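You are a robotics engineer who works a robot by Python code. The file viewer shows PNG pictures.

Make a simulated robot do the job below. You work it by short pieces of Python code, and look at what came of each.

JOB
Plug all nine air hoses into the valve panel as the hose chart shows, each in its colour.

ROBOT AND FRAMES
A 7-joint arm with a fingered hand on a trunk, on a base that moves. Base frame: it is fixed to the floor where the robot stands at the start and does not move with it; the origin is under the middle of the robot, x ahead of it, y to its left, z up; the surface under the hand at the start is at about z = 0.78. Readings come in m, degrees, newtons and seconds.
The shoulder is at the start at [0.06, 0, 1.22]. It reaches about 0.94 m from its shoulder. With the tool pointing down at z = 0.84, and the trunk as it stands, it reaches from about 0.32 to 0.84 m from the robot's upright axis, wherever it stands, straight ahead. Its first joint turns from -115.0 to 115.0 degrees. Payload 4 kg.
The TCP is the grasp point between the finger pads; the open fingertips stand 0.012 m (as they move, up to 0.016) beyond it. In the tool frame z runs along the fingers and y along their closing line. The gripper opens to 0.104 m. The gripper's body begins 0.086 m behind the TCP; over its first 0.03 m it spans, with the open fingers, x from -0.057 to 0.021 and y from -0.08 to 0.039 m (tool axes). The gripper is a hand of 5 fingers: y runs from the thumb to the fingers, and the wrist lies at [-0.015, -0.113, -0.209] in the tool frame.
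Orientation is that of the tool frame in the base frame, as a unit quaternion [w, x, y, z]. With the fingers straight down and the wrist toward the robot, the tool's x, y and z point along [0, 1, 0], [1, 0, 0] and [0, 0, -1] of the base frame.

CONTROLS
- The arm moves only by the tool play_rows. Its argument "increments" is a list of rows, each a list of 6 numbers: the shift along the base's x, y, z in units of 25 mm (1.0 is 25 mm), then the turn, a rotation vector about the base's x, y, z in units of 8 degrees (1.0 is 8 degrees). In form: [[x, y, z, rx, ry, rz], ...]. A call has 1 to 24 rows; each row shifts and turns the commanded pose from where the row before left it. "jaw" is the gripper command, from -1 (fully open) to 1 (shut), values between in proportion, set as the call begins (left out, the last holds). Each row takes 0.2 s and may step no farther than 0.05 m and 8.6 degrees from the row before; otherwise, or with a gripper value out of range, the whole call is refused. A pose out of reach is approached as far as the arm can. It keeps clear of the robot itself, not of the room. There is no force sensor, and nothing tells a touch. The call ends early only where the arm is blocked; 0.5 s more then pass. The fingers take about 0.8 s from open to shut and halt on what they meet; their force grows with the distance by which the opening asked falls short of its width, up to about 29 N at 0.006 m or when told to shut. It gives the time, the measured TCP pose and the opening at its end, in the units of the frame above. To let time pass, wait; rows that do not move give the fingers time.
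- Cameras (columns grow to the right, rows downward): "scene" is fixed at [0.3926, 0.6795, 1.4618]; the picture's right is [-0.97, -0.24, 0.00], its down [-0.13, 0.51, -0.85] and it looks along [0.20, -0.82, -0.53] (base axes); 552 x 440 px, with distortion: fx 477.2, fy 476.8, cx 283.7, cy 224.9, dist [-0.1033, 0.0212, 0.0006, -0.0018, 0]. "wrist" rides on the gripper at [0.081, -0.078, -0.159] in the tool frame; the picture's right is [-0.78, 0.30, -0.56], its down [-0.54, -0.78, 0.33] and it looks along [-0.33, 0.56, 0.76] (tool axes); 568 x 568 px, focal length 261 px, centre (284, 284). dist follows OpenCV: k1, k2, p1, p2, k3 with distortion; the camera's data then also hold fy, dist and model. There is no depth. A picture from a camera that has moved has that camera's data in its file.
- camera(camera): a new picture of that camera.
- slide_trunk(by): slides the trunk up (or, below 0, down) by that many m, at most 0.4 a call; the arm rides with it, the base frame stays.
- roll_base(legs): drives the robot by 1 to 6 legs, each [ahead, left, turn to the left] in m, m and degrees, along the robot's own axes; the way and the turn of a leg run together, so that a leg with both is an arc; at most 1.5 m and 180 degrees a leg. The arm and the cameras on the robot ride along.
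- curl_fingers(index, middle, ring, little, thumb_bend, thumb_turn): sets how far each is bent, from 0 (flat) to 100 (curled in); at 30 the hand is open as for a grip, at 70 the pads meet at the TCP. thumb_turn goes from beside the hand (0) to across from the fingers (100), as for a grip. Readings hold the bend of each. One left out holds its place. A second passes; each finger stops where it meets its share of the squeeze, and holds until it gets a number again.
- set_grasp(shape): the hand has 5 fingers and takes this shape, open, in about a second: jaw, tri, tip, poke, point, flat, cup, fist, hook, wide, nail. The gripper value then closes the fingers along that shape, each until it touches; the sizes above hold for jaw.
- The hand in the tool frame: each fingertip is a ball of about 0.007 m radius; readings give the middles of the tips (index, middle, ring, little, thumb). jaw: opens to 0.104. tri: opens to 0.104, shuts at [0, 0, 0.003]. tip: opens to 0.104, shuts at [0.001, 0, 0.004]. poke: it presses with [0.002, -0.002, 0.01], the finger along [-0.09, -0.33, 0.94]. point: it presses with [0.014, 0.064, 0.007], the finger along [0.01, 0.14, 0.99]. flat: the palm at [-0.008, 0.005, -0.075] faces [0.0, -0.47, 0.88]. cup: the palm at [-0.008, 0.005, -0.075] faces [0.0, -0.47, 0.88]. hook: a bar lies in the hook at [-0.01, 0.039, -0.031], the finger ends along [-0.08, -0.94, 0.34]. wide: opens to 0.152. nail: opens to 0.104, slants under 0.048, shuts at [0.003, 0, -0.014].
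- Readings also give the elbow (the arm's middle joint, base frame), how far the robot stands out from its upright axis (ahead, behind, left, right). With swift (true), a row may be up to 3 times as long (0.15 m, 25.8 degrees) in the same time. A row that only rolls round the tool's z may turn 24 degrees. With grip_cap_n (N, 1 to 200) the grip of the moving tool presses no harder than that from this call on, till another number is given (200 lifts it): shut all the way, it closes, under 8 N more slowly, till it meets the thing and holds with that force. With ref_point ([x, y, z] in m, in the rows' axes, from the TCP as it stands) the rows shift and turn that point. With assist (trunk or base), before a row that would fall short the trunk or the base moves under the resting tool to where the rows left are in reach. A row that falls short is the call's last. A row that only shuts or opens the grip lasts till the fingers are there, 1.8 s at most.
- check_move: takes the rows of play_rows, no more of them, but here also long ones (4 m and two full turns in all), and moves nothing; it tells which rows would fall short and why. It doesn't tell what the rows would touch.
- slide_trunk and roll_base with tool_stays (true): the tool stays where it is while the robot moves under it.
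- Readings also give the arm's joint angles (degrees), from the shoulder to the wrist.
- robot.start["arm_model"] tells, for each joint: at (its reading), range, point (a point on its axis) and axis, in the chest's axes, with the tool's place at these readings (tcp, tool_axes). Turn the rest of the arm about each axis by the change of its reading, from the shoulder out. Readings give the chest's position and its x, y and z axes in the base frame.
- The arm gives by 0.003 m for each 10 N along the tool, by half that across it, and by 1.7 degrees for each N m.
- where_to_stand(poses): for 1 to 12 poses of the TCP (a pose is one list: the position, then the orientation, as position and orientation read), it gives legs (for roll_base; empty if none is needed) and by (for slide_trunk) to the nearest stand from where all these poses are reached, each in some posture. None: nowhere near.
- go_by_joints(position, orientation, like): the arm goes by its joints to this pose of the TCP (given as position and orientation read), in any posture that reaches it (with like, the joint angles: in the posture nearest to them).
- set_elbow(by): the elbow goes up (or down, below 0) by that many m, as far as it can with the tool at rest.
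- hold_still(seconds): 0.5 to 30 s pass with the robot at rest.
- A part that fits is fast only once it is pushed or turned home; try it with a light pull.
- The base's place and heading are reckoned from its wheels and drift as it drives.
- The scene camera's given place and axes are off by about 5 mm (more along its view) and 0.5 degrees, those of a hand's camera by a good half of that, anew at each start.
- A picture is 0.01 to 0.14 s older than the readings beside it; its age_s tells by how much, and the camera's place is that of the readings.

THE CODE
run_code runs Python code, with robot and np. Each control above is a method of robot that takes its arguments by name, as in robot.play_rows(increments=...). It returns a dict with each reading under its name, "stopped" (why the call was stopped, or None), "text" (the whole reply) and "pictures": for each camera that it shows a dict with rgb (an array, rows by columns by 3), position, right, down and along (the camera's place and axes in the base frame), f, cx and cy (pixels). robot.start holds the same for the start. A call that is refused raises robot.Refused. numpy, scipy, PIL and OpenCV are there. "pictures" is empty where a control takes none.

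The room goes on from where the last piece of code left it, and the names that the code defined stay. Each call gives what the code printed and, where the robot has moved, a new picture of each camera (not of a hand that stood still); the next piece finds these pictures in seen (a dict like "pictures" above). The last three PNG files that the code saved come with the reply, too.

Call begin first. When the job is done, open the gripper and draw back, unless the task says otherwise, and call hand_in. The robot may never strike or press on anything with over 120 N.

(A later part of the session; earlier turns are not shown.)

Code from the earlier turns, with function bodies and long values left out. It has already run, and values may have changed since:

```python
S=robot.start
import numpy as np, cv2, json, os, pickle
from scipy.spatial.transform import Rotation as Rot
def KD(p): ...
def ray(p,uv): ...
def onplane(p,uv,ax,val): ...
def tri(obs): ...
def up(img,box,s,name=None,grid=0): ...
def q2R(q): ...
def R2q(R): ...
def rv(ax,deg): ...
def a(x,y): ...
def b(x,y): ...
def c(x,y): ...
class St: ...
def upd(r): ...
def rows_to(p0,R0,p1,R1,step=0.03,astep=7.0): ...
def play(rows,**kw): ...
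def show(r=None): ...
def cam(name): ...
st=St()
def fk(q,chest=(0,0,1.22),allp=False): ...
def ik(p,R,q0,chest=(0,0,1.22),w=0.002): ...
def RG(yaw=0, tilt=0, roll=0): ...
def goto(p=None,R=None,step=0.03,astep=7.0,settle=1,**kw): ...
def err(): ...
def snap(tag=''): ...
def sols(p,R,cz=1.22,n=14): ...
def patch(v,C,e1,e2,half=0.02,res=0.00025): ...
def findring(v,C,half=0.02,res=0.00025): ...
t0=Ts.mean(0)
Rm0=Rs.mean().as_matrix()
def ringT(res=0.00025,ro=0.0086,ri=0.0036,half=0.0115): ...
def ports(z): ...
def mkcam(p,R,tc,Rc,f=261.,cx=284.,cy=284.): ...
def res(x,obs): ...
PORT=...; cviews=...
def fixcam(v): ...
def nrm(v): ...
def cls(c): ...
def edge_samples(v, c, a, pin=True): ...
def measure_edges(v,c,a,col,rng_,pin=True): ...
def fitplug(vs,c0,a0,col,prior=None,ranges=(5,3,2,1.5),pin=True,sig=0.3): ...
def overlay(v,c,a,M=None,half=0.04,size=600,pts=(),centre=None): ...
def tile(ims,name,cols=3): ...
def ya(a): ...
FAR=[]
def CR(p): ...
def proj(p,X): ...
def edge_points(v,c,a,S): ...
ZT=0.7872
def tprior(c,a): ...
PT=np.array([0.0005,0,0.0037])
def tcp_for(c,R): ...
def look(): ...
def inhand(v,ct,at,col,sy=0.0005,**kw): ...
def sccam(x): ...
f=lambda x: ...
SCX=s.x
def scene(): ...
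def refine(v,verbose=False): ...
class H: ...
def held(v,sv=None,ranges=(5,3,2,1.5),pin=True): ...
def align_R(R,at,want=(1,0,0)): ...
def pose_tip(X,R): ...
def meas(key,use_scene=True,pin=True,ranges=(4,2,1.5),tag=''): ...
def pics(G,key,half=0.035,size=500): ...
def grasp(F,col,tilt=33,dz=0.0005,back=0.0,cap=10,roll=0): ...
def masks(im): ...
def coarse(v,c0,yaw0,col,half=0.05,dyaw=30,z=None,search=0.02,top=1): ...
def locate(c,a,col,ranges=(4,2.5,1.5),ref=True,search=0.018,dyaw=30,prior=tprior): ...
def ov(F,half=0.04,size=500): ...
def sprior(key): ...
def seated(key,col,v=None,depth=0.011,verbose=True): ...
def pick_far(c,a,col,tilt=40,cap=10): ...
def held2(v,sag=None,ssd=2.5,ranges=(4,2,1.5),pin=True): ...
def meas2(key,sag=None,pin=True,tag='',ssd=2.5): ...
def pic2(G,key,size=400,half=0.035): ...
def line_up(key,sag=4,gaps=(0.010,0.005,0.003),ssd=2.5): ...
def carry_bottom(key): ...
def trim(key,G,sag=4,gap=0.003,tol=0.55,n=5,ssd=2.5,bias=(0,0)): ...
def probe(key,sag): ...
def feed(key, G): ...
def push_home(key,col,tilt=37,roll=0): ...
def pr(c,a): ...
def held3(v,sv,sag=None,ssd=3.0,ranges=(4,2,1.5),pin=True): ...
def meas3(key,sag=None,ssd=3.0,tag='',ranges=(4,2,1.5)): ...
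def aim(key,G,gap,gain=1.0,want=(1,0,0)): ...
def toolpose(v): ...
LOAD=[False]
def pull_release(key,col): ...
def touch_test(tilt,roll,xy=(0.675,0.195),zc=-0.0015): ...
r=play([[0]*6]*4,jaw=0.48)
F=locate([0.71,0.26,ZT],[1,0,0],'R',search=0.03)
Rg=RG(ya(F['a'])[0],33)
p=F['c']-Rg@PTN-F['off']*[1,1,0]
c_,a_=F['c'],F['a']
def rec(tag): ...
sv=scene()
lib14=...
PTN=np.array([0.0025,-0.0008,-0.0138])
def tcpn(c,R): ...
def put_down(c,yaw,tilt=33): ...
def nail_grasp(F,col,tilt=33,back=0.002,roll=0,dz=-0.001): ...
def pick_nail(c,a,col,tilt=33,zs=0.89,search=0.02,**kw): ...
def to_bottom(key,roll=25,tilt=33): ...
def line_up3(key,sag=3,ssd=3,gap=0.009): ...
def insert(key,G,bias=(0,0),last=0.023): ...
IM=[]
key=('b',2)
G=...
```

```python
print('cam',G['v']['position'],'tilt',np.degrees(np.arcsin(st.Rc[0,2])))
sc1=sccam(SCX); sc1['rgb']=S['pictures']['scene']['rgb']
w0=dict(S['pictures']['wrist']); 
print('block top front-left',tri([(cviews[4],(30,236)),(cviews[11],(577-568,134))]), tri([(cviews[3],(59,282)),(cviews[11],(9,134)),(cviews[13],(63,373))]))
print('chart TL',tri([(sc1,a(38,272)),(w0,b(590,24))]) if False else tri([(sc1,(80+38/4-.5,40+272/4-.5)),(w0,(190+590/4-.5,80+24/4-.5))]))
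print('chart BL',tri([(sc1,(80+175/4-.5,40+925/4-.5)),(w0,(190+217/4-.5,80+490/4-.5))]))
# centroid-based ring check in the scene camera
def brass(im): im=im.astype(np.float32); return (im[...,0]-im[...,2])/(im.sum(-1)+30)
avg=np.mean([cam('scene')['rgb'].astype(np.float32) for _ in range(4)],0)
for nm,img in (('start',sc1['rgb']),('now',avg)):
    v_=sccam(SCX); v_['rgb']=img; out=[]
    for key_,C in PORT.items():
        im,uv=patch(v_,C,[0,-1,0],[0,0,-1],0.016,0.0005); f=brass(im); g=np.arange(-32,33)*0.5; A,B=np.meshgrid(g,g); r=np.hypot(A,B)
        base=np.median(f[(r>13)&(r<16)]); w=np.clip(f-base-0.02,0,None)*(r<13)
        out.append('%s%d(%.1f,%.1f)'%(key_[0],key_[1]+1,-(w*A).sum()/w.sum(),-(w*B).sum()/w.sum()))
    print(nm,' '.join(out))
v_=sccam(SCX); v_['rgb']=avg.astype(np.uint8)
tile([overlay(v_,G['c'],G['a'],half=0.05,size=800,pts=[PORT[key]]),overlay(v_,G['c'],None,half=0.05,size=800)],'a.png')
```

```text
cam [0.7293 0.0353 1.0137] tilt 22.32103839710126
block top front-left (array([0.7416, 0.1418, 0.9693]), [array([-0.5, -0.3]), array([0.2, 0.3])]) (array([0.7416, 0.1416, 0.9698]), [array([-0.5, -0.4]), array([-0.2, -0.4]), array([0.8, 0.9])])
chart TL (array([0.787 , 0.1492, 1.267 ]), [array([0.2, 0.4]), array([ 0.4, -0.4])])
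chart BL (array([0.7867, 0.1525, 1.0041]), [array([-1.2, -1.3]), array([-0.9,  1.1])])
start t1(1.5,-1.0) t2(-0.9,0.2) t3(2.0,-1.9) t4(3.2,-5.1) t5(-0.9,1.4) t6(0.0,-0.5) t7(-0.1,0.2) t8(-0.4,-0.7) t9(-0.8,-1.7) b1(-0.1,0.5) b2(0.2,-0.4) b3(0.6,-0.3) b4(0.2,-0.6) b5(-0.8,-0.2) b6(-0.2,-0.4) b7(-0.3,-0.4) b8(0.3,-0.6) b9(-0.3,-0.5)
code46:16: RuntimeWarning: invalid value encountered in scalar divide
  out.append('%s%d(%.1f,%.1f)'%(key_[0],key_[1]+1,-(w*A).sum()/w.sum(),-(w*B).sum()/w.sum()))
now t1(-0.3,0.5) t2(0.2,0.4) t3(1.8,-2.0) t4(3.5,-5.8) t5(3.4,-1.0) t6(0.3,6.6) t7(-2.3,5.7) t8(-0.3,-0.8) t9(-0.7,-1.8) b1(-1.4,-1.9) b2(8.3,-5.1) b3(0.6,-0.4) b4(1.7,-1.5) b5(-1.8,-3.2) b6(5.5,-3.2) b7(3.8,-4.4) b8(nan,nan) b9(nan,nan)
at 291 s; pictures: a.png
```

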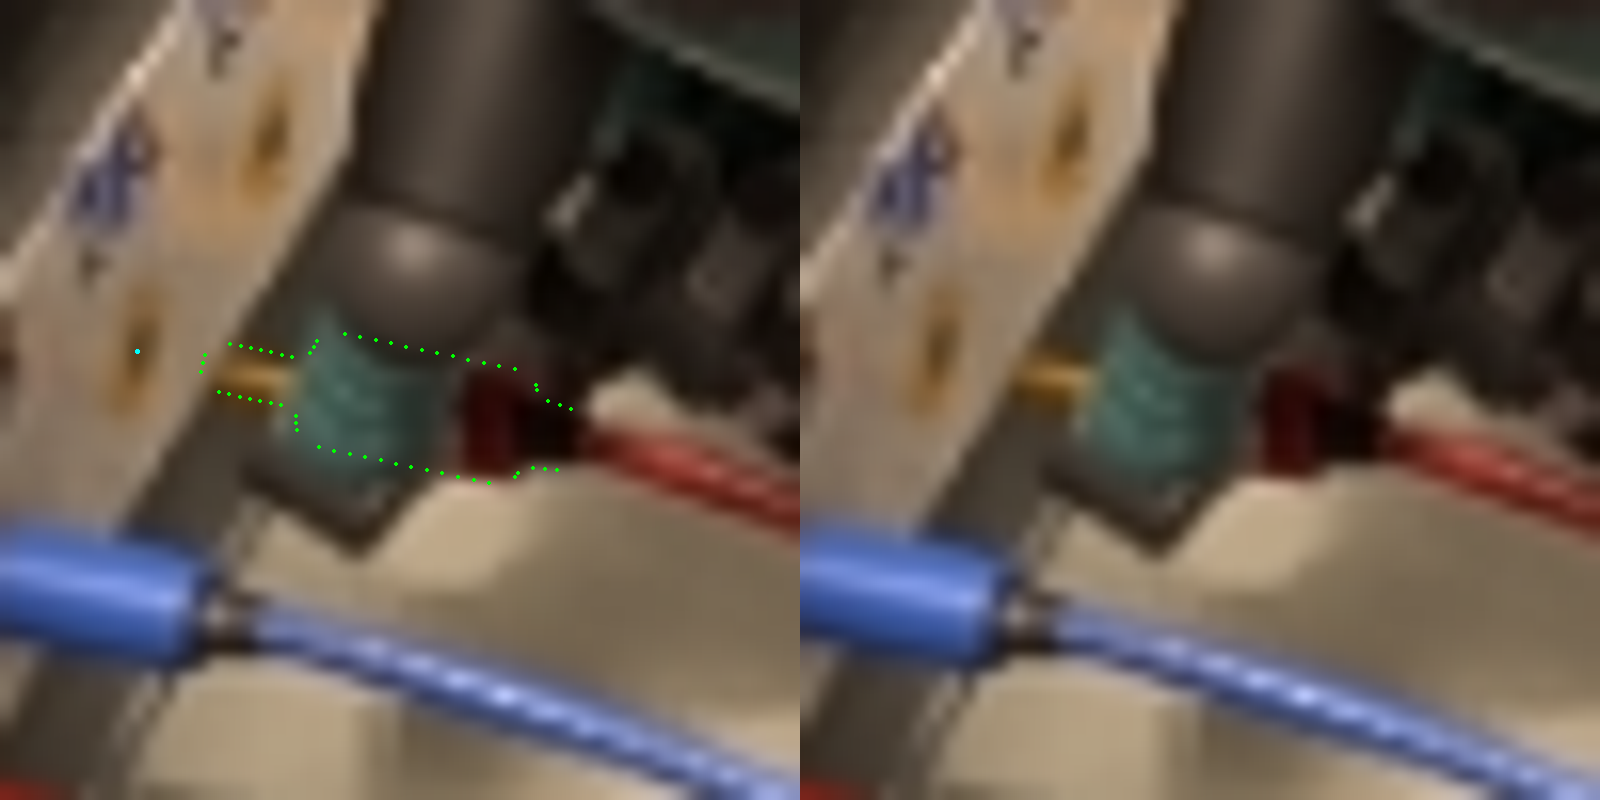

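```python
lib15=r'''
def feat(im,col):
    im=im.astype(np.float32); r,g,b=im[...,0],im[...,1],im[...,2]; s=r+g+b+40
    if col=='R': return (r-g)/s
    if col=='B': return (b-r)/s
    return (0.5*r+0.5*g-b)/s
def centreline(sv,c,a,s0,s1,col,hw=3.6):
    A=proj(sv,c+a*s0); B=proj(sv,c+a*s1); t=nrm(B-A); n=np.array([-t[1],t[0]]); F=feat(sv['rgb'],col)
    off=0.0; d=np.arange(-hw,hw+.01,0.2); P=A+np.linspace(0,1,9)[:,None]*(B-A)
    for it in range(3):
        Gd=(P[:,None,:]+(d+off)[None,:,None]*n).astype(np.float32)
        p=cv2.remap(F,Gd[...,0],Gd[...,1],cv2.INTER_CUBIC).mean(0)
        base=max(p[:3].mean(),p[-3:].mean()); pk=p.max()-base
        if pk<0.06: return None
        w=np.clip(p-base-0.25*pk,0,None); off+=(w*d).sum()/w.sum()
        if abs(off)>3: return None
    return dict(s=(s0+s1)/2,uv=(A+B)/2+off*n-SOFF,n=n,pk=pk,off=off)
SOFF=np.array([0,0.15])
def held3(v,sv,sag=None,ssd=3.0,ranges=(4,2,1.5),pin=True):
    R,p=v['tR'],v['tp']; tm=H.tm; CL=[]
    def pr(c,a):
        c_=R.T@(c-p); a_=R.T@a; d=tm-c_; d=d-(d@a_)*a_
        out=[d[1]/0.0005,np.linalg.norm(d-[0,d[1],0])/0.004]
        if sag is not None: out.append((np.degrees(np.arctan2(H.at0[2],H.at0[0])-np.arctan2(a_[2],a_[0]))-sag)/ssd)
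        for m in CL: out.append(((proj(sv,c+a*m['s'])-m['uv'])@m['n'])/m['sd'])
        return out
    G=fitplug([v],p+R@H.ct,R@H.at,H.col,prior=pr,ranges=ranges,pin=pin,sig=0.45); w0=(G['tip'].copy(),ya(G['a']))
    if sv is not None:
        m=centreline(sv,G['c'],G['a'],0.017,0.023,'Y')
        if m: m['sd']=0.15; CL.append(m)
        m=centreline(sv,G['c'],G['a'],-0.024,-0.029,H.col)
        if m: m['sd']=0.25; CL.append(m)
        if CL: G=fitplug([v],G['c'],G['a'],H.col,prior=pr,ranges=(1.5,),pin=pin,sig=0.45)
        G['M'].append([(None,m['uv'],None) for m in CL]); G['n'].append([(round(m['s']*1000),round(m['off'],1),round(float(m['pk']),2),round(float((proj(sv,G['c']+G['a']*m['s'])-m['uv'])@m['n']),2)) for m in CL])
    G['ct']=R.T@(G['c']-p); G['at']=R.T@G['a']; G['v']=v; G['sv']=sv; G['w0']=w0
    G['sag']=np.degrees(np.arctan2(H.at0[2],H.at0[0])-np.arctan2(G['at'][2],G['at'][0])); return G
'''
open('lib15.py','w').write(lib15); exec(lib15)
np.set_printoptions(legacy='1.25')
IM=[]
G=meas3(key,8,5); IM+=pics(G,key,size=400)
if abs(G['d'][1])<1.5 and abs(G['d'][2])<2:
    P_=insert(key,G)
    if P_: print(pull_release(key,'R'))
tile(IM,'a.png',4)
```

```text
tip-port [-9.6  0.3 -0.6] ang [-0.   0.8] | wrist only [-9.4  0.3  0.5] [0.  0.2] sag 11.3 [42, [(20, -0.6, 0.15, 0.04), (-27, 0.9, 0.25, -0.12)]] rms 0.22 rings 0 ct [  4.8  -1.5 -16.1] w 0.0059
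  feed: tip-port [0.3 0.2 1.3] ang [0.6 1. ] [22] rings 0 ct [  4.3  -1.9 -18.4] off [-2.9  1.6 -2.4] w 0.0067
BLOCKED
at 296 s; pictures: scene, wrist, a.png
```

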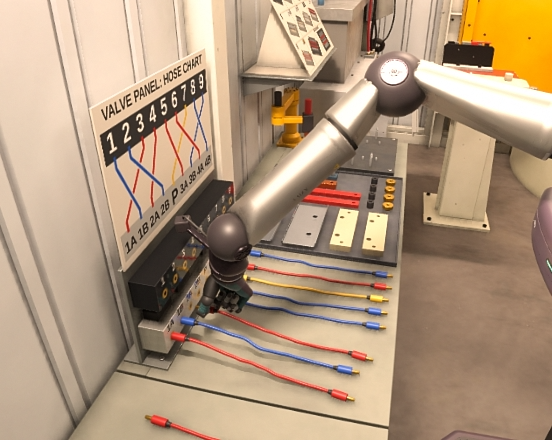

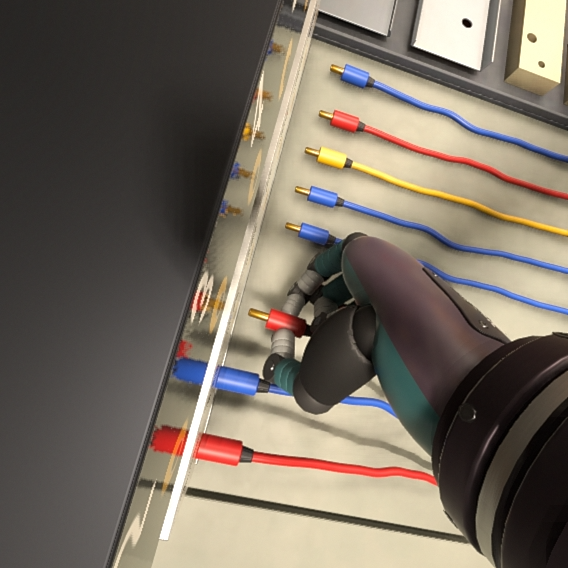

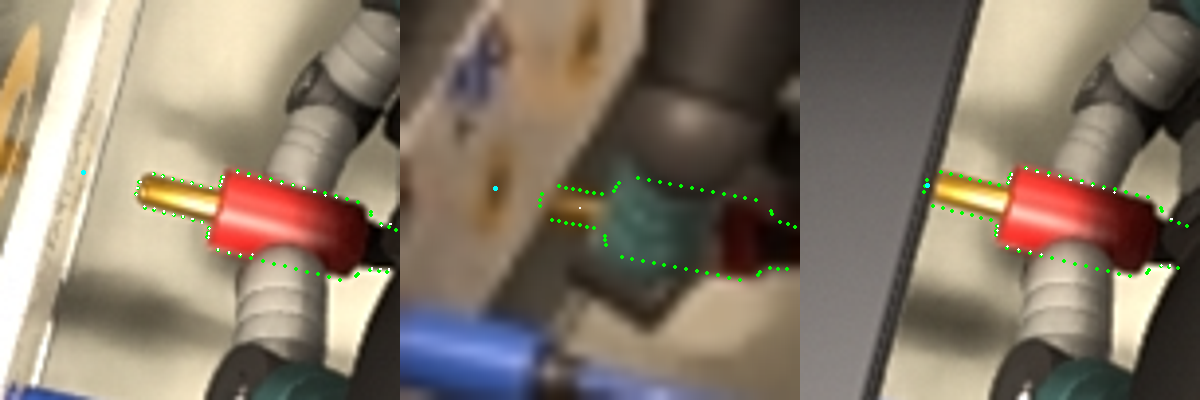

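```python
IM=[]; H.tms=[]
goto(st.pc+[-0.004,0,0],step=0.003,settle=2)
G=meas3(key,10,5); IM+=pics(G,key,size=500); print(G['off'],G['v']['tips'][[0,4]].ravel())
x0=st.pc[0]-G['d'][0]*1e-3
goto([x0-0.001,st.pc[1],st.pc[2]],step=0.002,settle=3)
v=look(); sv=scene(); print(v['tp']-st.pc); G2=held2(v,G['sag'],1,pin=True); print((G2['tip']-PORT[key])*1000)
IM+=[overlay(v,PORT[key],None,half=0.035,size=500,pts=[PORT[key]]),overlay(sv,PORT[key],None,half=0.02,size=500,pts=[PORT[key]])]
tile(IM,'a.png',4)
```

```text
tip-port [-12.4  -2.2  -1.7] ang [-3.9 -0.3] | wrist only [-12.3  -2.2   0.1] [-3.8 -0.3] sag 11.9 [40, [(20, -0.8, 0.12, 0.04), (-27, 1.0, 0.29, -0.19)]] rms 0.17 rings 0 ct [  4.   -1.  -15.2] w 0.0065
[-0.0003  0.0011 -0.0015] [ 0.0031  0.009  -0.0128  0.0034 -0.0129 -0.0164]
[-0.0012  0.0019 -0.0022]
[-2.4232  0.002   0.0669]
at 300 s; pictures: scene, wrist, a.png
```

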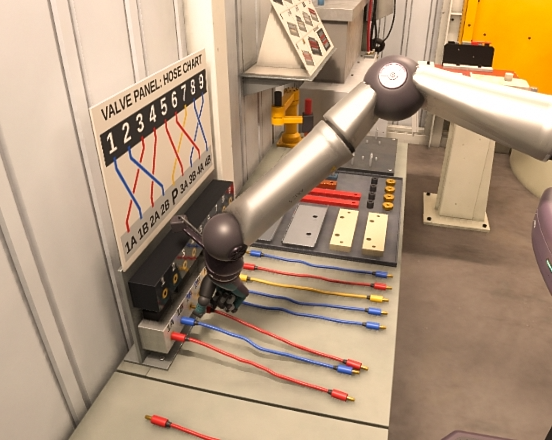

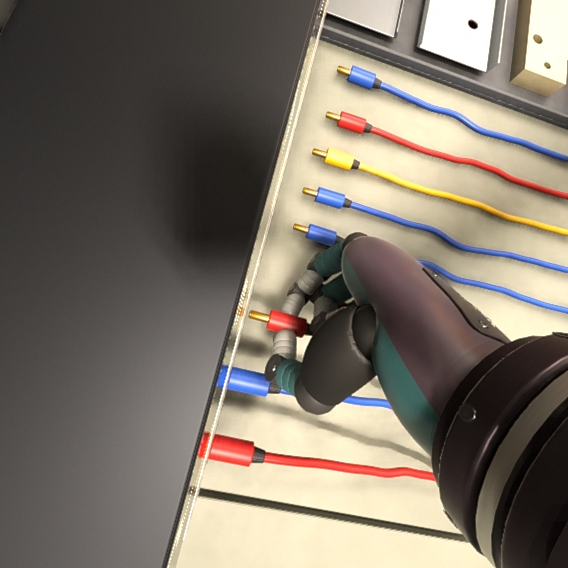

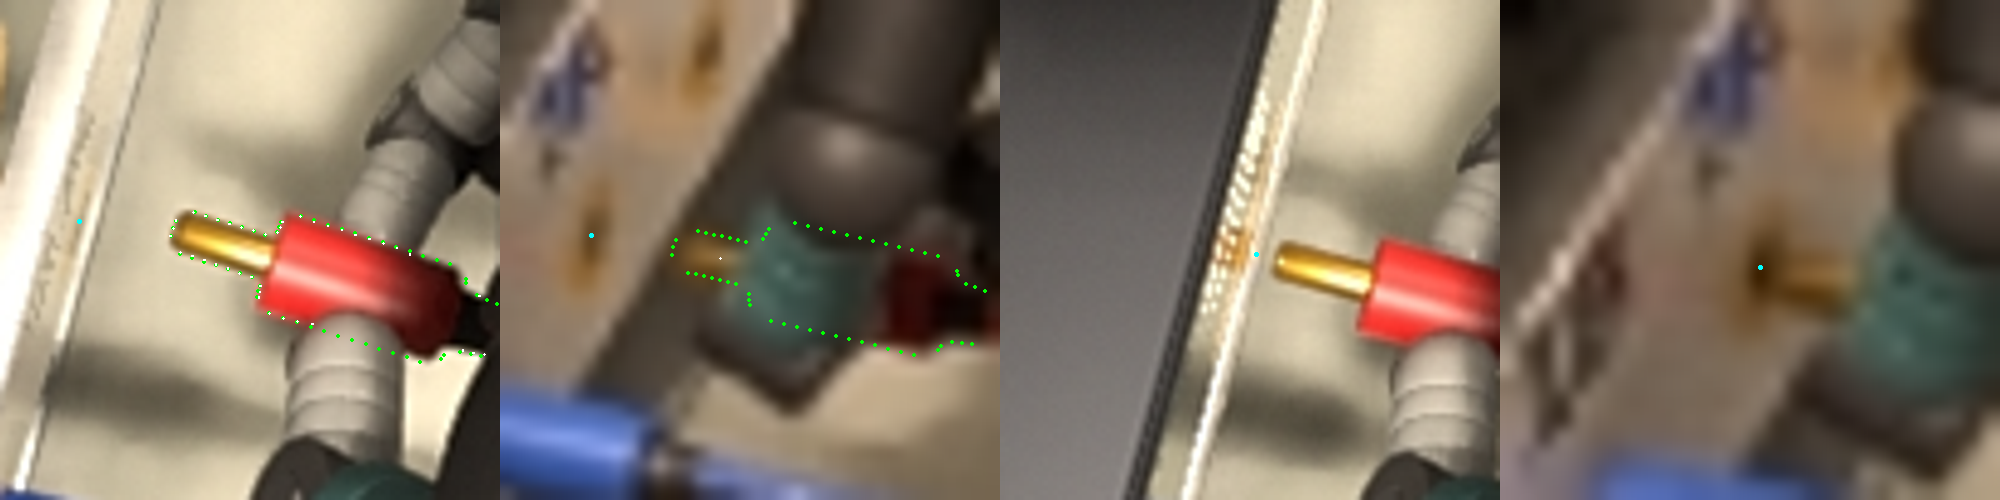

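```python
IM=[]; LOAD[0]=True; print(st.r['joint angles'],err())
x0=st.pc[0]+0.0022; y_,z_=st.pc[1:]
for dx in (0.002,0.004,0.007):
    goto([x0+dx,y_,z_],step=0.001,settle=2); P_=probe(key,G['sag']); sv=scene()
    IM+=[pic2(P_,key),overlay(sv,PORT[key],None,half=0.02,size=400,pts=[PORT[key]])]
    if dx>0.003 and P_['d'][0]<1.0: break
tile(IM[0::2]+IM[1::2],'a.png',len(IM)//2); LOAD[0]=False
```

```text
[11.3, 83.6, 38.1, 59.9, 101.6, -52.7, -23.1] (array([-1. ,  1.3, -2.5]), array([0.1 , 0.1 , 0.19]))
  feed: tip-port [-0.3 -0.   1.1] ang [2.3 2.7] [24] rings 0 ct [  3.5  -1.5 -18.1] off [-2.4  0.8 -2.8] w 0.0069
  feed: tip-port [0.5 0.6 0.9] ang [2.2 2.6] [21] rings 0 ct [  3.1  -1.4 -18.4] off [-3.   1.4 -3. ] w 0.0067
at 304 s; pictures: scene, wrist, a.png
```

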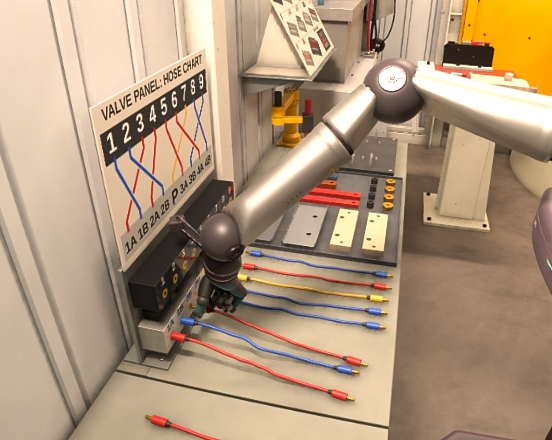

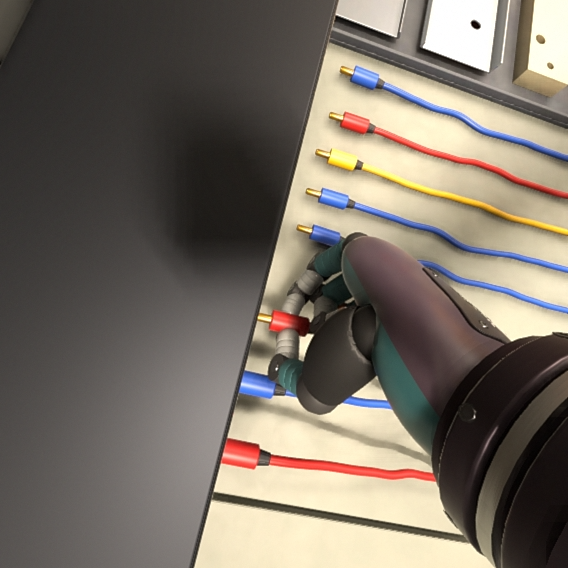

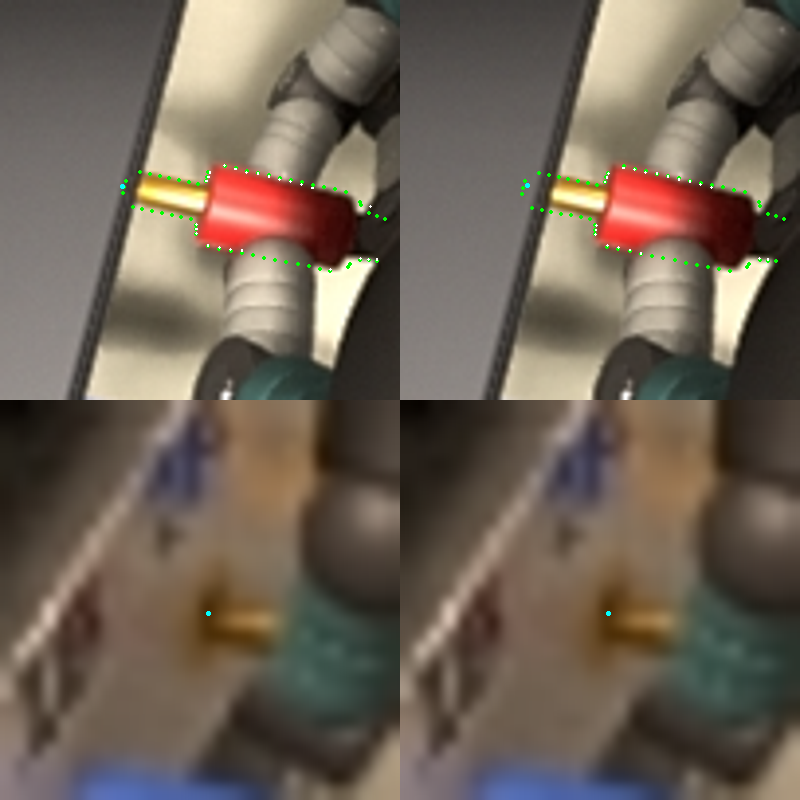

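```python
IM=[]; LOAD[0]=True
for dz in (0.0016,0.0032):
    goto([x0-0.003,y_,st.pc[2]],step=0.002,settle=0); goto([x0-0.003,y_-0.0003,z_+dz],step=0.002,settle=1)
    goto([x0+0.004,y_-0.0003,z_+dz],step=0.001,settle=2); P_=probe(key,G['sag']); sv=scene()
    IM+=[pic2(P_,key),overlay(sv,PORT[key],None,half=0.02,size=400,pts=[PORT[key]])]
    if P_['d'][0]>1.5: break
tile(IM[0::2]+IM[1::2],'a.png',len(IM)//2); LOAD[0]=False
```

```text
feed: tip-port [5.3 0.7 3.3] ang [1.5 2. ] [24] rings 0 ct [  4.7  -1.8 -16.3] off [-0.6  1.6 -0.7] w 0.0064
at 308 s; pictures: scene, wrist, a.png
```

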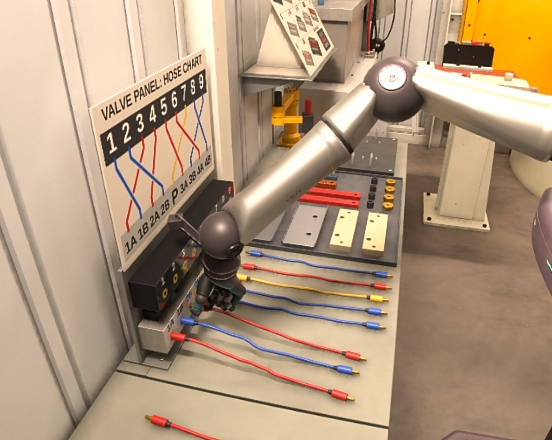

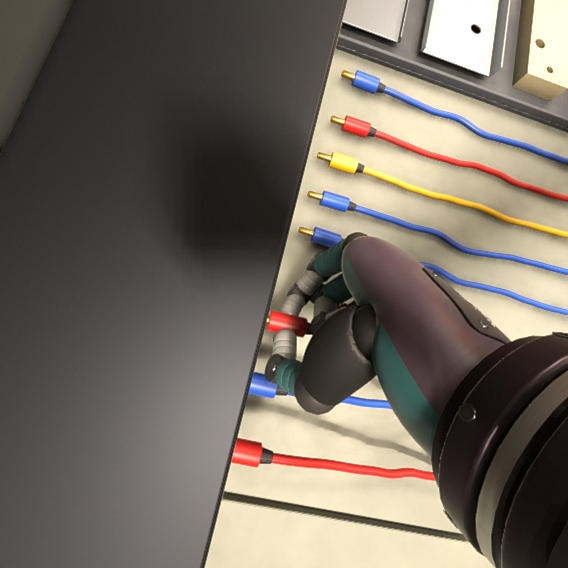

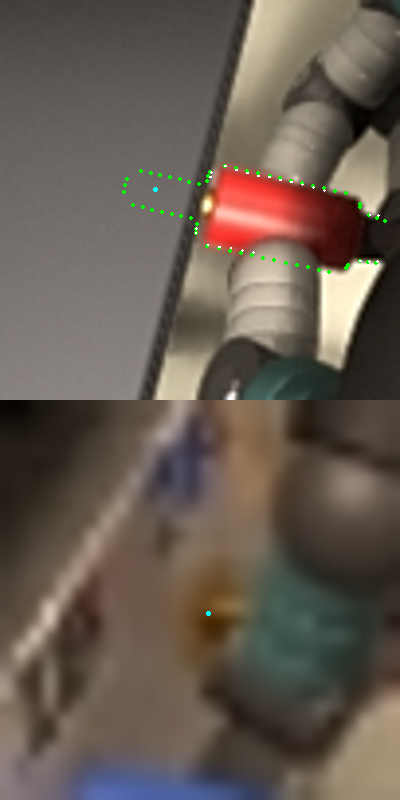

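```python
IM=[]; LOAD[0]=True
z_=st.pc[2]; y_=st.pc[1]
def turn_about(pt,dR,shift=(0,0,0),**kw):
    X=st.pc+st.Rc@pt; Rn=dR@st.Rc; return goto(X+np.array(shift)-Rn@pt,Rn,**kw)
turn_about(H.ct,rv([0,1,0],-5),(0.003,0,0),step=0.001,astep=1.5,settle=2)
G=seated(key,'R',depth=0.008); IM.append(ov(G,0.03,400)); d=G['depth']
for dx in (0.005,0.003,0.002,0.002,0.002):
    goto(st.pc+[dx,0,0],step=0.0012,settle=2)
    v=refine(look()); Gs=[seated(key,'R',v=v,depth=dd,verbose=False) for dd in (0.0095,0.014)]; G=max(Gs,key=lambda g:g['n'][0]-10*g['rms'])
    print([(round(g['depth'],1),g['n'],round(g['rms'],2)) for g in Gs],((v['tp']-st.pc)*1000).round(1),(v['tR'].T@(G['c']-v['tp'])*1000).round(1),st.r['grip_width']); IM.append(ov(G,0.03,400))
    if G['depth']>13 or st.r['grip_width']<0.003: break
tile(IM,'a.png',3); LOAD[0]=False
```

```text
depth 5.0 ang [1.3 1.3] [26] rms 0.16 rings 0 tool-cmd [-2.5  1.9 -3.2] ct [  3.4  -1.1 -16.4] w 0.006
[(7.1, [25], 0.16), (23.9, [11], 0.18)] [-4.9  2.2 -2.4] [  2.7  -0.8 -16.2] 0.0061
[(7.6, [25], 0.17), (10.5, [21], 0.23)] [-6.9  1.7 -3. ] [  2.5  -1.  -16.9] 0.0064
[(7.7, [24], 0.13), (10.7, [18], 0.17)] [-8.2  1.5 -3.4] [  2.1  -1.  -17.6] 0.0063
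[(8.2, [22], 0.18), (-1.0, [8], 0.25)] [-8.9  2.8 -3.6] [  1.6  -1.1 -18.2] 0.0064
[(8.5, [20], 0.15), (12.6, [17], 0.16)] [-9.3  3.3 -3.7] [  0.8  -0.2 -19.3] 0.0066
at 315 s; pictures: scene, wrist, a.png
```

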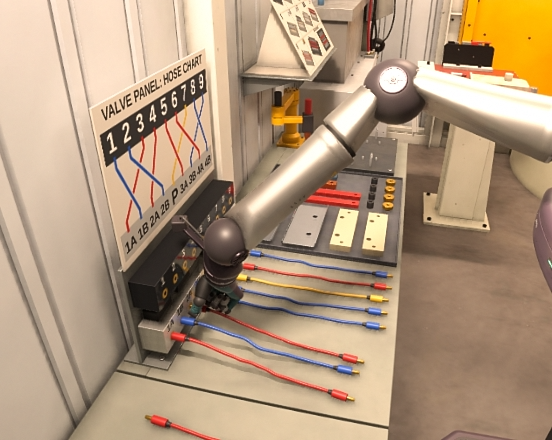

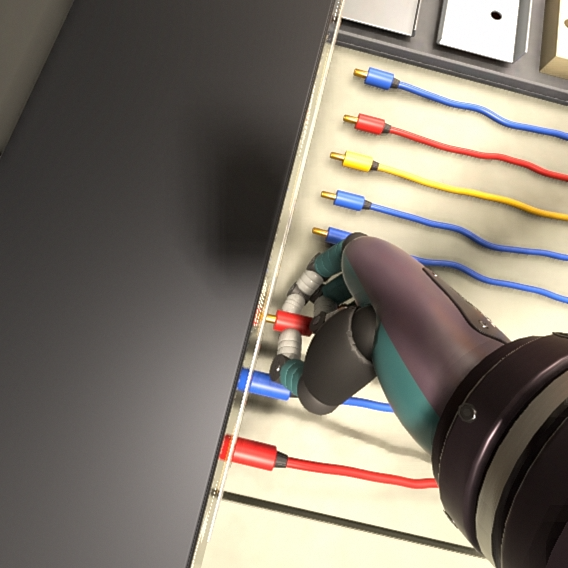

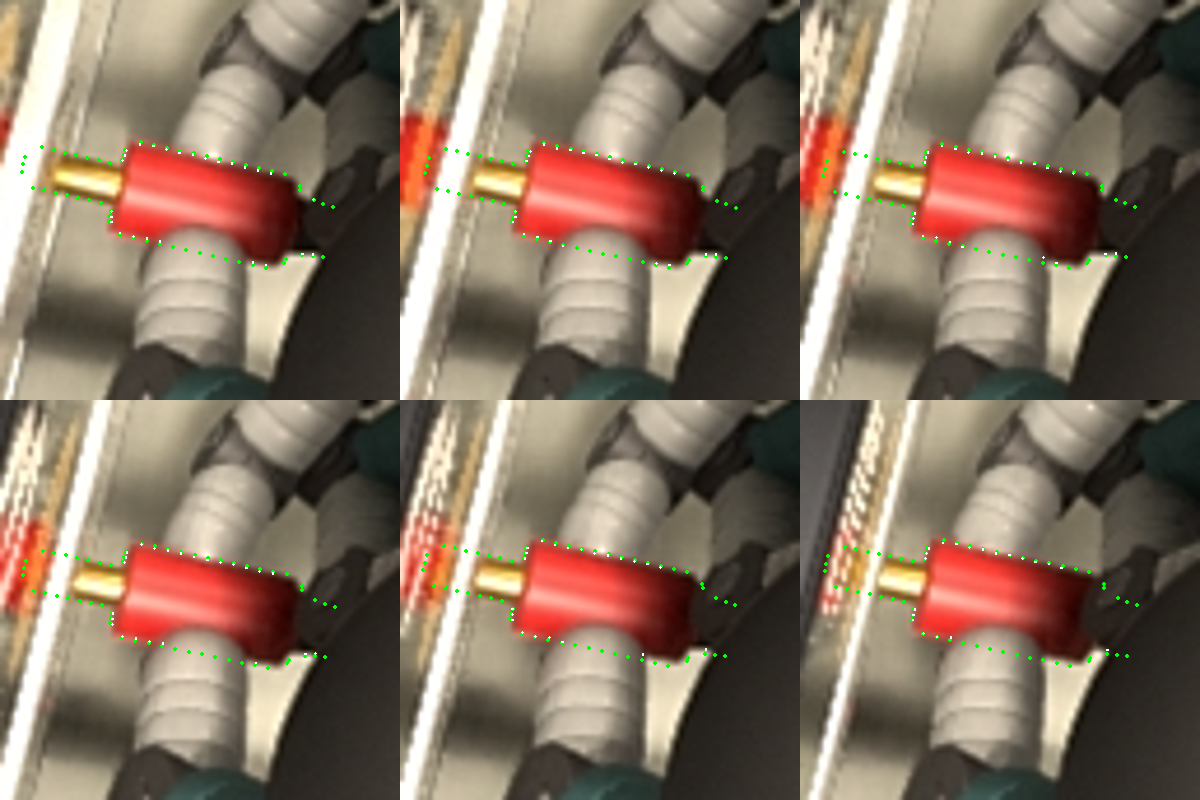

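```python
IM=[]
goto(st.pc+[-0.010,0,0],step=0.003,settle=1)
play([[0]*6]*3,jaw=0.58)
v=refine(look()); G=seated(key,'R',v=v,depth=0.008); IM.append(ov(G,0.03,400))
goto(st.pc-st.Rc[:,2]*0.03+[-0.004,0,0],step=0.008,settle=0)
Rg=RG(0,37,15); goto(tcp_for(PORT[key]+[-0.035,0,0.055],Rg),Rg,step=0.012,settle=1)
r=upd(robot.set_grasp(shape='tip')); play([[0]*6]*4,jaw=0.54)
goto(tcp_for(PORT[key]+[-0.03,0,0.022],Rg),Rg,step=0.012,settle=3)
G=seated(key,'R',depth=0.008); IM.append(ov(G,0.03,400)); tile(IM,'a.png')
```

```text
depth 8.5 ang [0.5 0.3] [30] rms 0.23 rings 0 tool-cmd [-0.7  0.1 -0.1] ct [ -0.1  -1.6 -14.7] w 0.0227
depth 7.8 ang [-0.6  1.7] [40] rms 0.17 rings 9 tool-cmd [-0.7  1.7 -1.4] ct [-2.2  7.1 26.8] w 0.0223
at 325 s; pictures: scene, wrist, a.png
```

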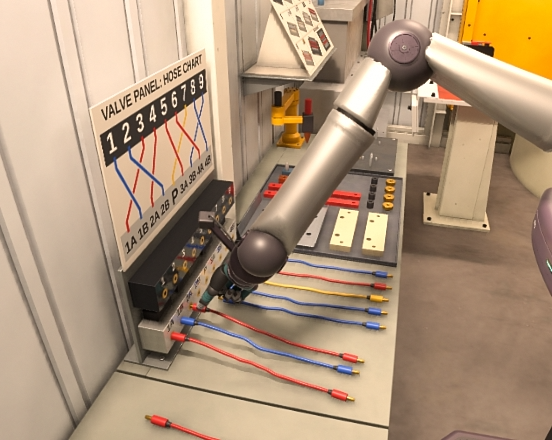

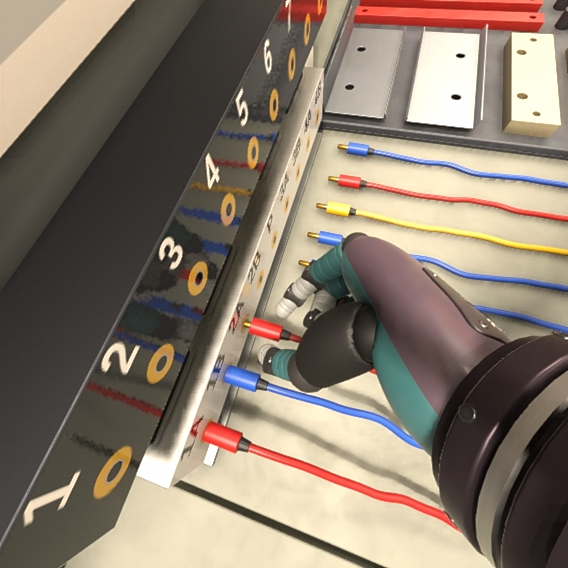

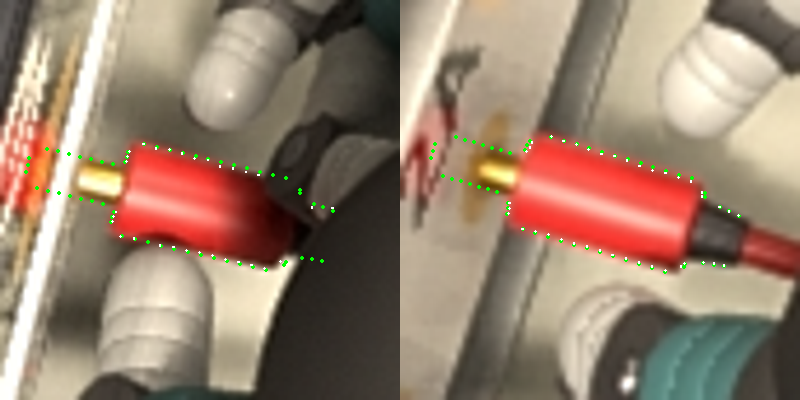

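```python
lib16=r'''
def toolpose(v):
    Rt=CR(v)@Rm0.T; pt=v['position']-Rt@t0
    R=Rot.from_matrix([Rt,v['Rm']]).mean().as_matrix()
    return (pt+v['pm'])/2,R
def seated2(key,col,v=None,guess=(0.006,0.0095,0.014),tag=''):
    v=v or refine(look()); Gs=[seated(key,col,v=v,depth=dd,verbose=False) for dd in guess]
    G=max(Gs,key=lambda g:g['n'][0]-30*g['rms']); G['ct']=v['tR'].T@(G['c']-v['tp'])
    print(tag,'depth %.1f'%G['depth'],'ang',ya(G['a']),G['n'],'rms %.2f'%G['rms'],'rings',v.get('nring'),'off',((v['tp']-st.pc)*1000).round(1),'ct',(G['ct']*1000).round(1),'w',st.r['grip_width'])
    return G
def tip_push(key,col,depth,tilt=37,roll=15,back=0.004):
    Rg=RG(0,tilt,roll); X=PORT[key]+[depth*1e-3-0.027-back,0,0]; pt=PT+[0,-0.0003,-0.0004]
    tgt=X-Rg@pt; off=look()['tp']-st.pc
    goto(tgt-off+[-0.004,0,0],Rg,step=0.005,astep=3,settle=0,jaw=0.56); goto(tgt-off,Rg,step=0.002,settle=2)
    for i in range(3):
        v=refine(look()); e=v['tp']-tgt; print('  pinch err',(e*1000).round(1))
        if abs(e[1])<0.0007 and abs(e[2])<0.0007: break
        goto(st.pc-e*[0,1,1],step=0.002,settle=2)
    play([[0]*6],jaw=1,grip_cap_n=7); play([[0]*6]*4,grip_cap_n=200)
    G=seated2(key,col,guess=(depth*1e-3,),tag='pinched'); x0=st.pc[0]-(G['depth']-14)*1e-3
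    if st.r['grip_width']<0.003: IM.append(ov(G,0.03,400)); print('LOST'); play([[0]*6]*3,jaw=0.56); return False
    y_,z_=st.pc[1:]
    for dx in (0.002,0.0055,0.0075,0.0095):
        goto([x0+dx,y_,z_],step=0.0015,settle=2); G=seated2(key,col,guess=(0.009,0.014),tag='push')
        if G['depth']>13 or st.r['grip_width']<0.003: break
    IM.append(ov(G,0.03,400))
    if G['depth']<=13:
        goto([G['v']['tp'][0]-0.001,y_,z_],step=0.003); play([[0]*6]*3,jaw=0.56); print('NOT HOME'); return False
    return pull_release(key,col)
'''
open('lib16.py','w').write(lib16); exec(lib16)
IM=[]; print(tip_push(key,'R',7.8)); tile(IM,'a.png')
```

```text
pinch err [ 0.2 -0.8 -0.3]
  pinch err [ 0.4 -0.5 -0.3]
pinched depth 8.2 ang [0.5 1.2] [28] rms 0.21 rings 10 off [-0.5  1.8 -1.4] ct [3.3 0.1 5.9] w 0.0067
push depth 8.3 ang [1.3 0.2] [28] rms 0.25 rings 10 off [-6.4  1.3 -1.5] ct [ 2.2 -0.1  4.5] w 0.0065
push depth 8.3 ang [1.2 0.3] [27] rms 0.25 rings 9 off [-8.5  1.3 -1.1] ct [ 0.8 -0.   3.9] w 0.0065
push depth 8.3 ang [1.2 0.1] [27] rms 0.25 rings 9 off [-9.   1.3 -0.6] ct [-0.6  0.2  3.3] w 0.0066
push depth 8.4 ang [ 1.4 -0.4] [28] rms 0.29 rings 10 off [-9.8  1.1 -0.3] ct [-1.7 -0.1  2.8] w 0.007
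NOT HOME
False
at 338 s; pictures: scene, wrist, a.png
```

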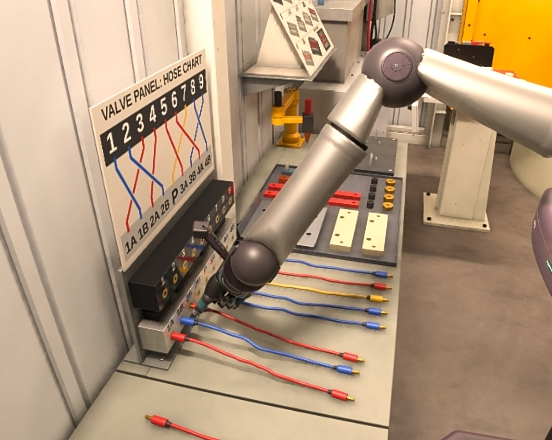

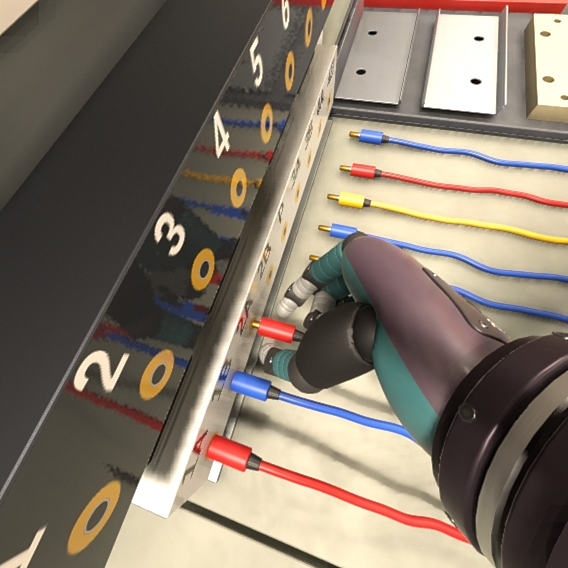

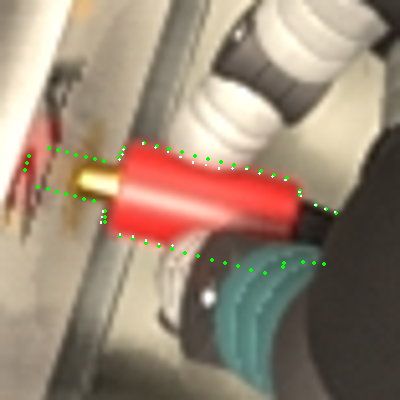

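```python
IM=[]
def pinch_seated(key,col,depth,tilt=37,roll=15,back=0.004,cap=200):
    Rg=RG(0,tilt,roll); X=PORT[key]+[depth*1e-3-0.027-back,0,0]; pt=PT+[0,-0.0003,-0.0004]
    tgt=X-Rg@pt; off=look()['tp']-st.pc
    goto(tgt-off+[-0.004,0,0],Rg,step=0.005,astep=3,settle=0,jaw=0.56); goto(tgt-off,Rg,step=0.002,settle=2)
    for i in range(3):
        v=refine(look()); e=v['tp']-tgt; print('  pinch err',(e*1000).round(1))
        if abs(e[1])<0.0007 and abs(e[2])<0.0007: break
        goto(st.pc-e*[0,1,1],step=0.002,settle=2)
    play([[0]*6],jaw=1,grip_cap_n=7); play([[0]*6]*4,grip_cap_n=cap)
    return seated2(key,col,guess=(depth*1e-3,),tag='pinched')
G=pinch_seated(key,'R',8.3,back=0.005); p0=st.pc.copy()
goto(p0+[0.005,0,0],step=0.0015,settle=1); G=seated2(key,'R',guess=(0.009,0.014),tag='load')
for dy,dz in ((0,0.003),(0.003,0),(0,-0.003),(-0.003,0),(0,0.003),(0,0)):
    goto(p0+[0.005,dy,dz],step=0.0015,settle=1); G=seated2(key,'R',guess=(0.009,0.014),tag='wig %s %s'%(dy,dz)); IM.append(ov(G,0.03,400))
    if G['depth']>9.5: break
tile(IM,'a.png',3)
```

```text
pinch err [ 0.  -0.8  0.1]
  pinch err [ 0.  -0.3  0.2]
pinched depth 8.1 ang [0.9 1.3] [28] rms 0.20 rings 10 off [-0.2  1.1 -1.7] ct [ 3.7 -0.   6.8] w 0.0081
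load depth 8.3 ang [1.  1.1] [28] rms 0.23 rings 10 off [-4.   1.  -1.9] ct [ 3.1 -0.1  6. ] w 0.0081
wig 0 0.003 depth 8.4 ang [2.4 1.9] [29] rms 0.24 rings 9 off [-3.9  0.7 -3.6] ct [2.2 0.5 7.2] w 0.0081
wig 0.003 0 depth 8.8 ang [0.2 1.8] [28] rms 0.19 rings 10 off [-3.5 -1.1 -1.7] ct [2.8 0.4 6.3] w 0.008
wig 0 -0.003 depth 8.8 ang [-0.3  1.8] [28] rms 0.20 rings 9 off [-3.4  1.8  0.3] ct [ 3.4 -0.   5.6] w 0.0081
wig -0.003 0 depth 8.8 ang [0.1 1.5] [28] rms 0.21 rings 9 off [-3.5  4.2 -2.4] ct [ 3.3 -0.4  5.8] w 0.0077
wig 0 0.003 depth 9.2 ang [1.9 1.3] [28] rms 0.20 rings 9 off [-3.3  0.9 -3.5] ct [2.4 0.5 7.2] w 0.0076
wig 0 0 depth 9.1 ang [1.1 0.5] [28] rms 0.19 rings 9 off [-3.4  1.  -1.1] ct [2.9 0.1 6.6] w 0.0076
at 350 s; pictures: scene, wrist, a.png
```

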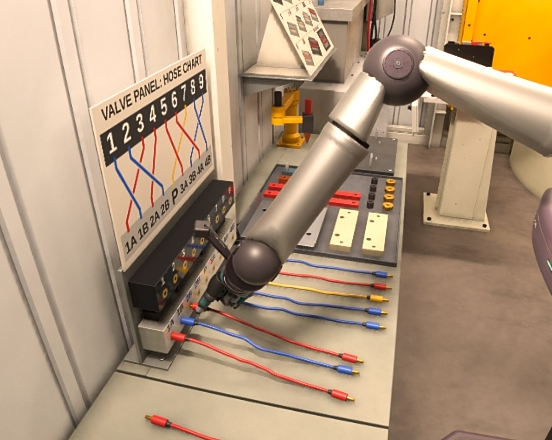

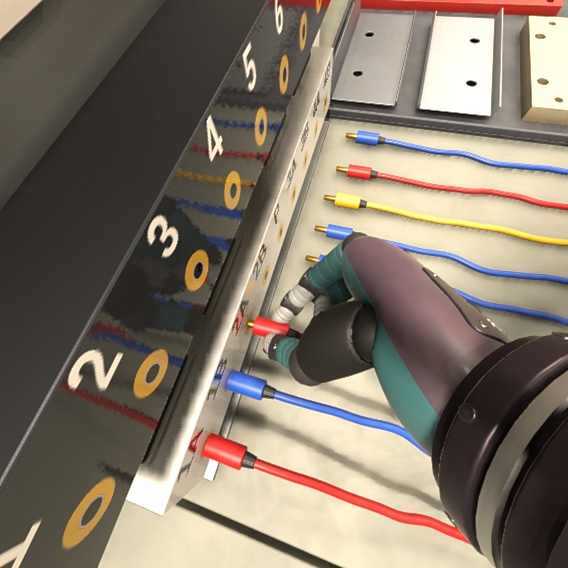

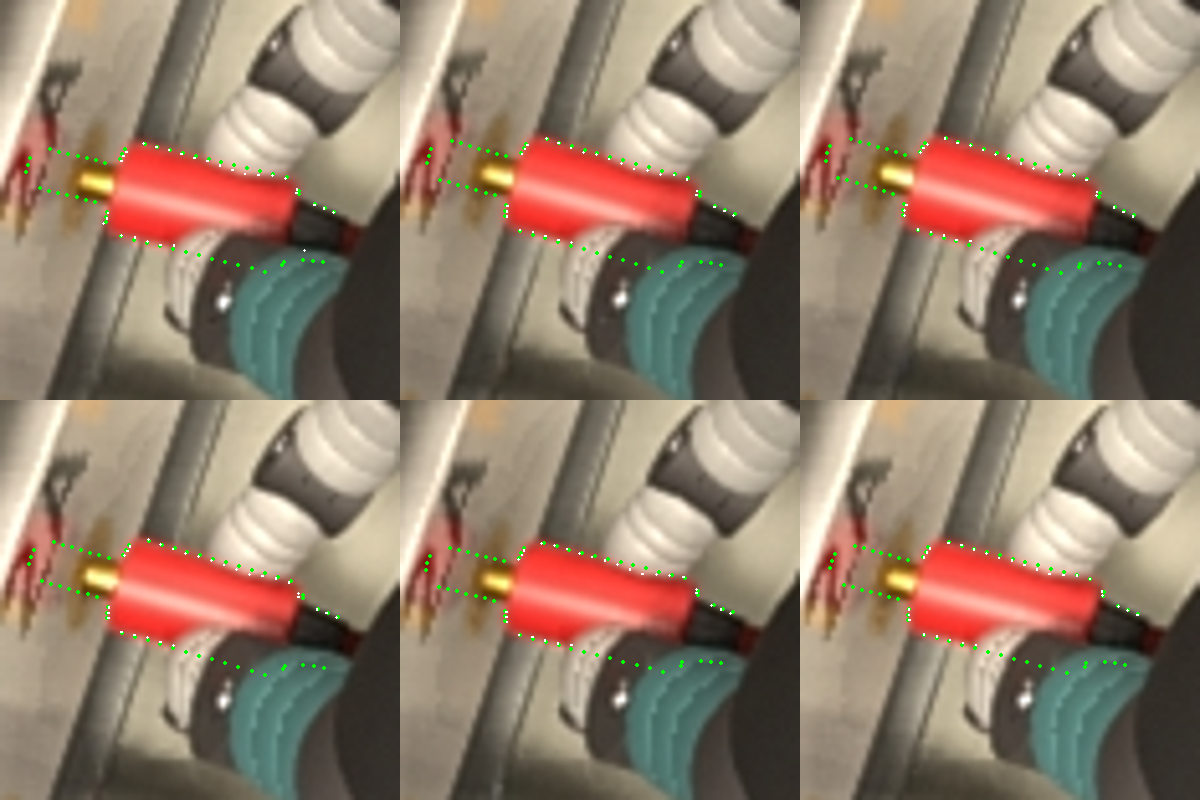

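```python
def wiggle_to(x1,yz,r=0.0015,n=12,per=6):
    x0_=st.pc[0]; pts=[st.pc.copy()]
    for i in range(1,n+1):
        rr=r if i<n else 0; pts.append(np.array([x0_+(x1-x0_)*min(1,i/(n*0.6)),yz[0]+rr*np.cos(2*np.pi*i/per),yz[1]+rr*np.sin(2*np.pi*i/per)]))
    rows=[[float(q) for q in (pts[i+1]-pts[i])/0.025]+[0,0,0] for i in range(n)]+[[0]*6]
    r_=play(rows); st.pc=pts[-1] if not r_['stopped'] else st.p.copy()
IM=[]
for dx in (0.008,0.0105,0.0125,0.014):
    wiggle_to(p0[0]+dx,p0[1:]); G=seated2(key,'R',guess=(0.009,0.012,0.014),tag='%s'%dx); IM.append(ov(G,0.03,400))
    if G['depth']>13.3: break
if G['depth']>13.3: print(pull_release(key,'R'))
tile(IM,'a.png',3)
```

```text
0.008 depth 9.3 ang [0.7 1. ] [28] rms 0.22 rings 9 off [-5.3  1.2 -1.7] ct [ 2.5 -0.1  5.7] w 0.0076
0.0105 depth 10.1 ang [0.4 1.4] [28] rms 0.24 rings 10 off [-7.   1.4 -1.7] ct [2.3 0.  5.8] w 0.0076
0.0125 depth 14.0 ang [0.7 1.6] [28] rms 0.24 rings 9 off [-5.5  1.3 -1.6] ct [2.7 0.  6.1] w 0.0076
pull: depth 14.2 ang [-2.  -0.8] [27] rms 0.21 rings 9 tool-cmd [ 1.4  2.4 -1.4] ct [5.2 0.1 7.3] w 0.0077
free: depth 14.6 ang [ 0.6 -0.7] [40] rms 0.19 rings 10 tool-cmd [-1.1  1.8 -2.2] ct [10.1  0.2 31.8] w 0.0242
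True
at 363 s; pictures: scene, wrist, a.png
```

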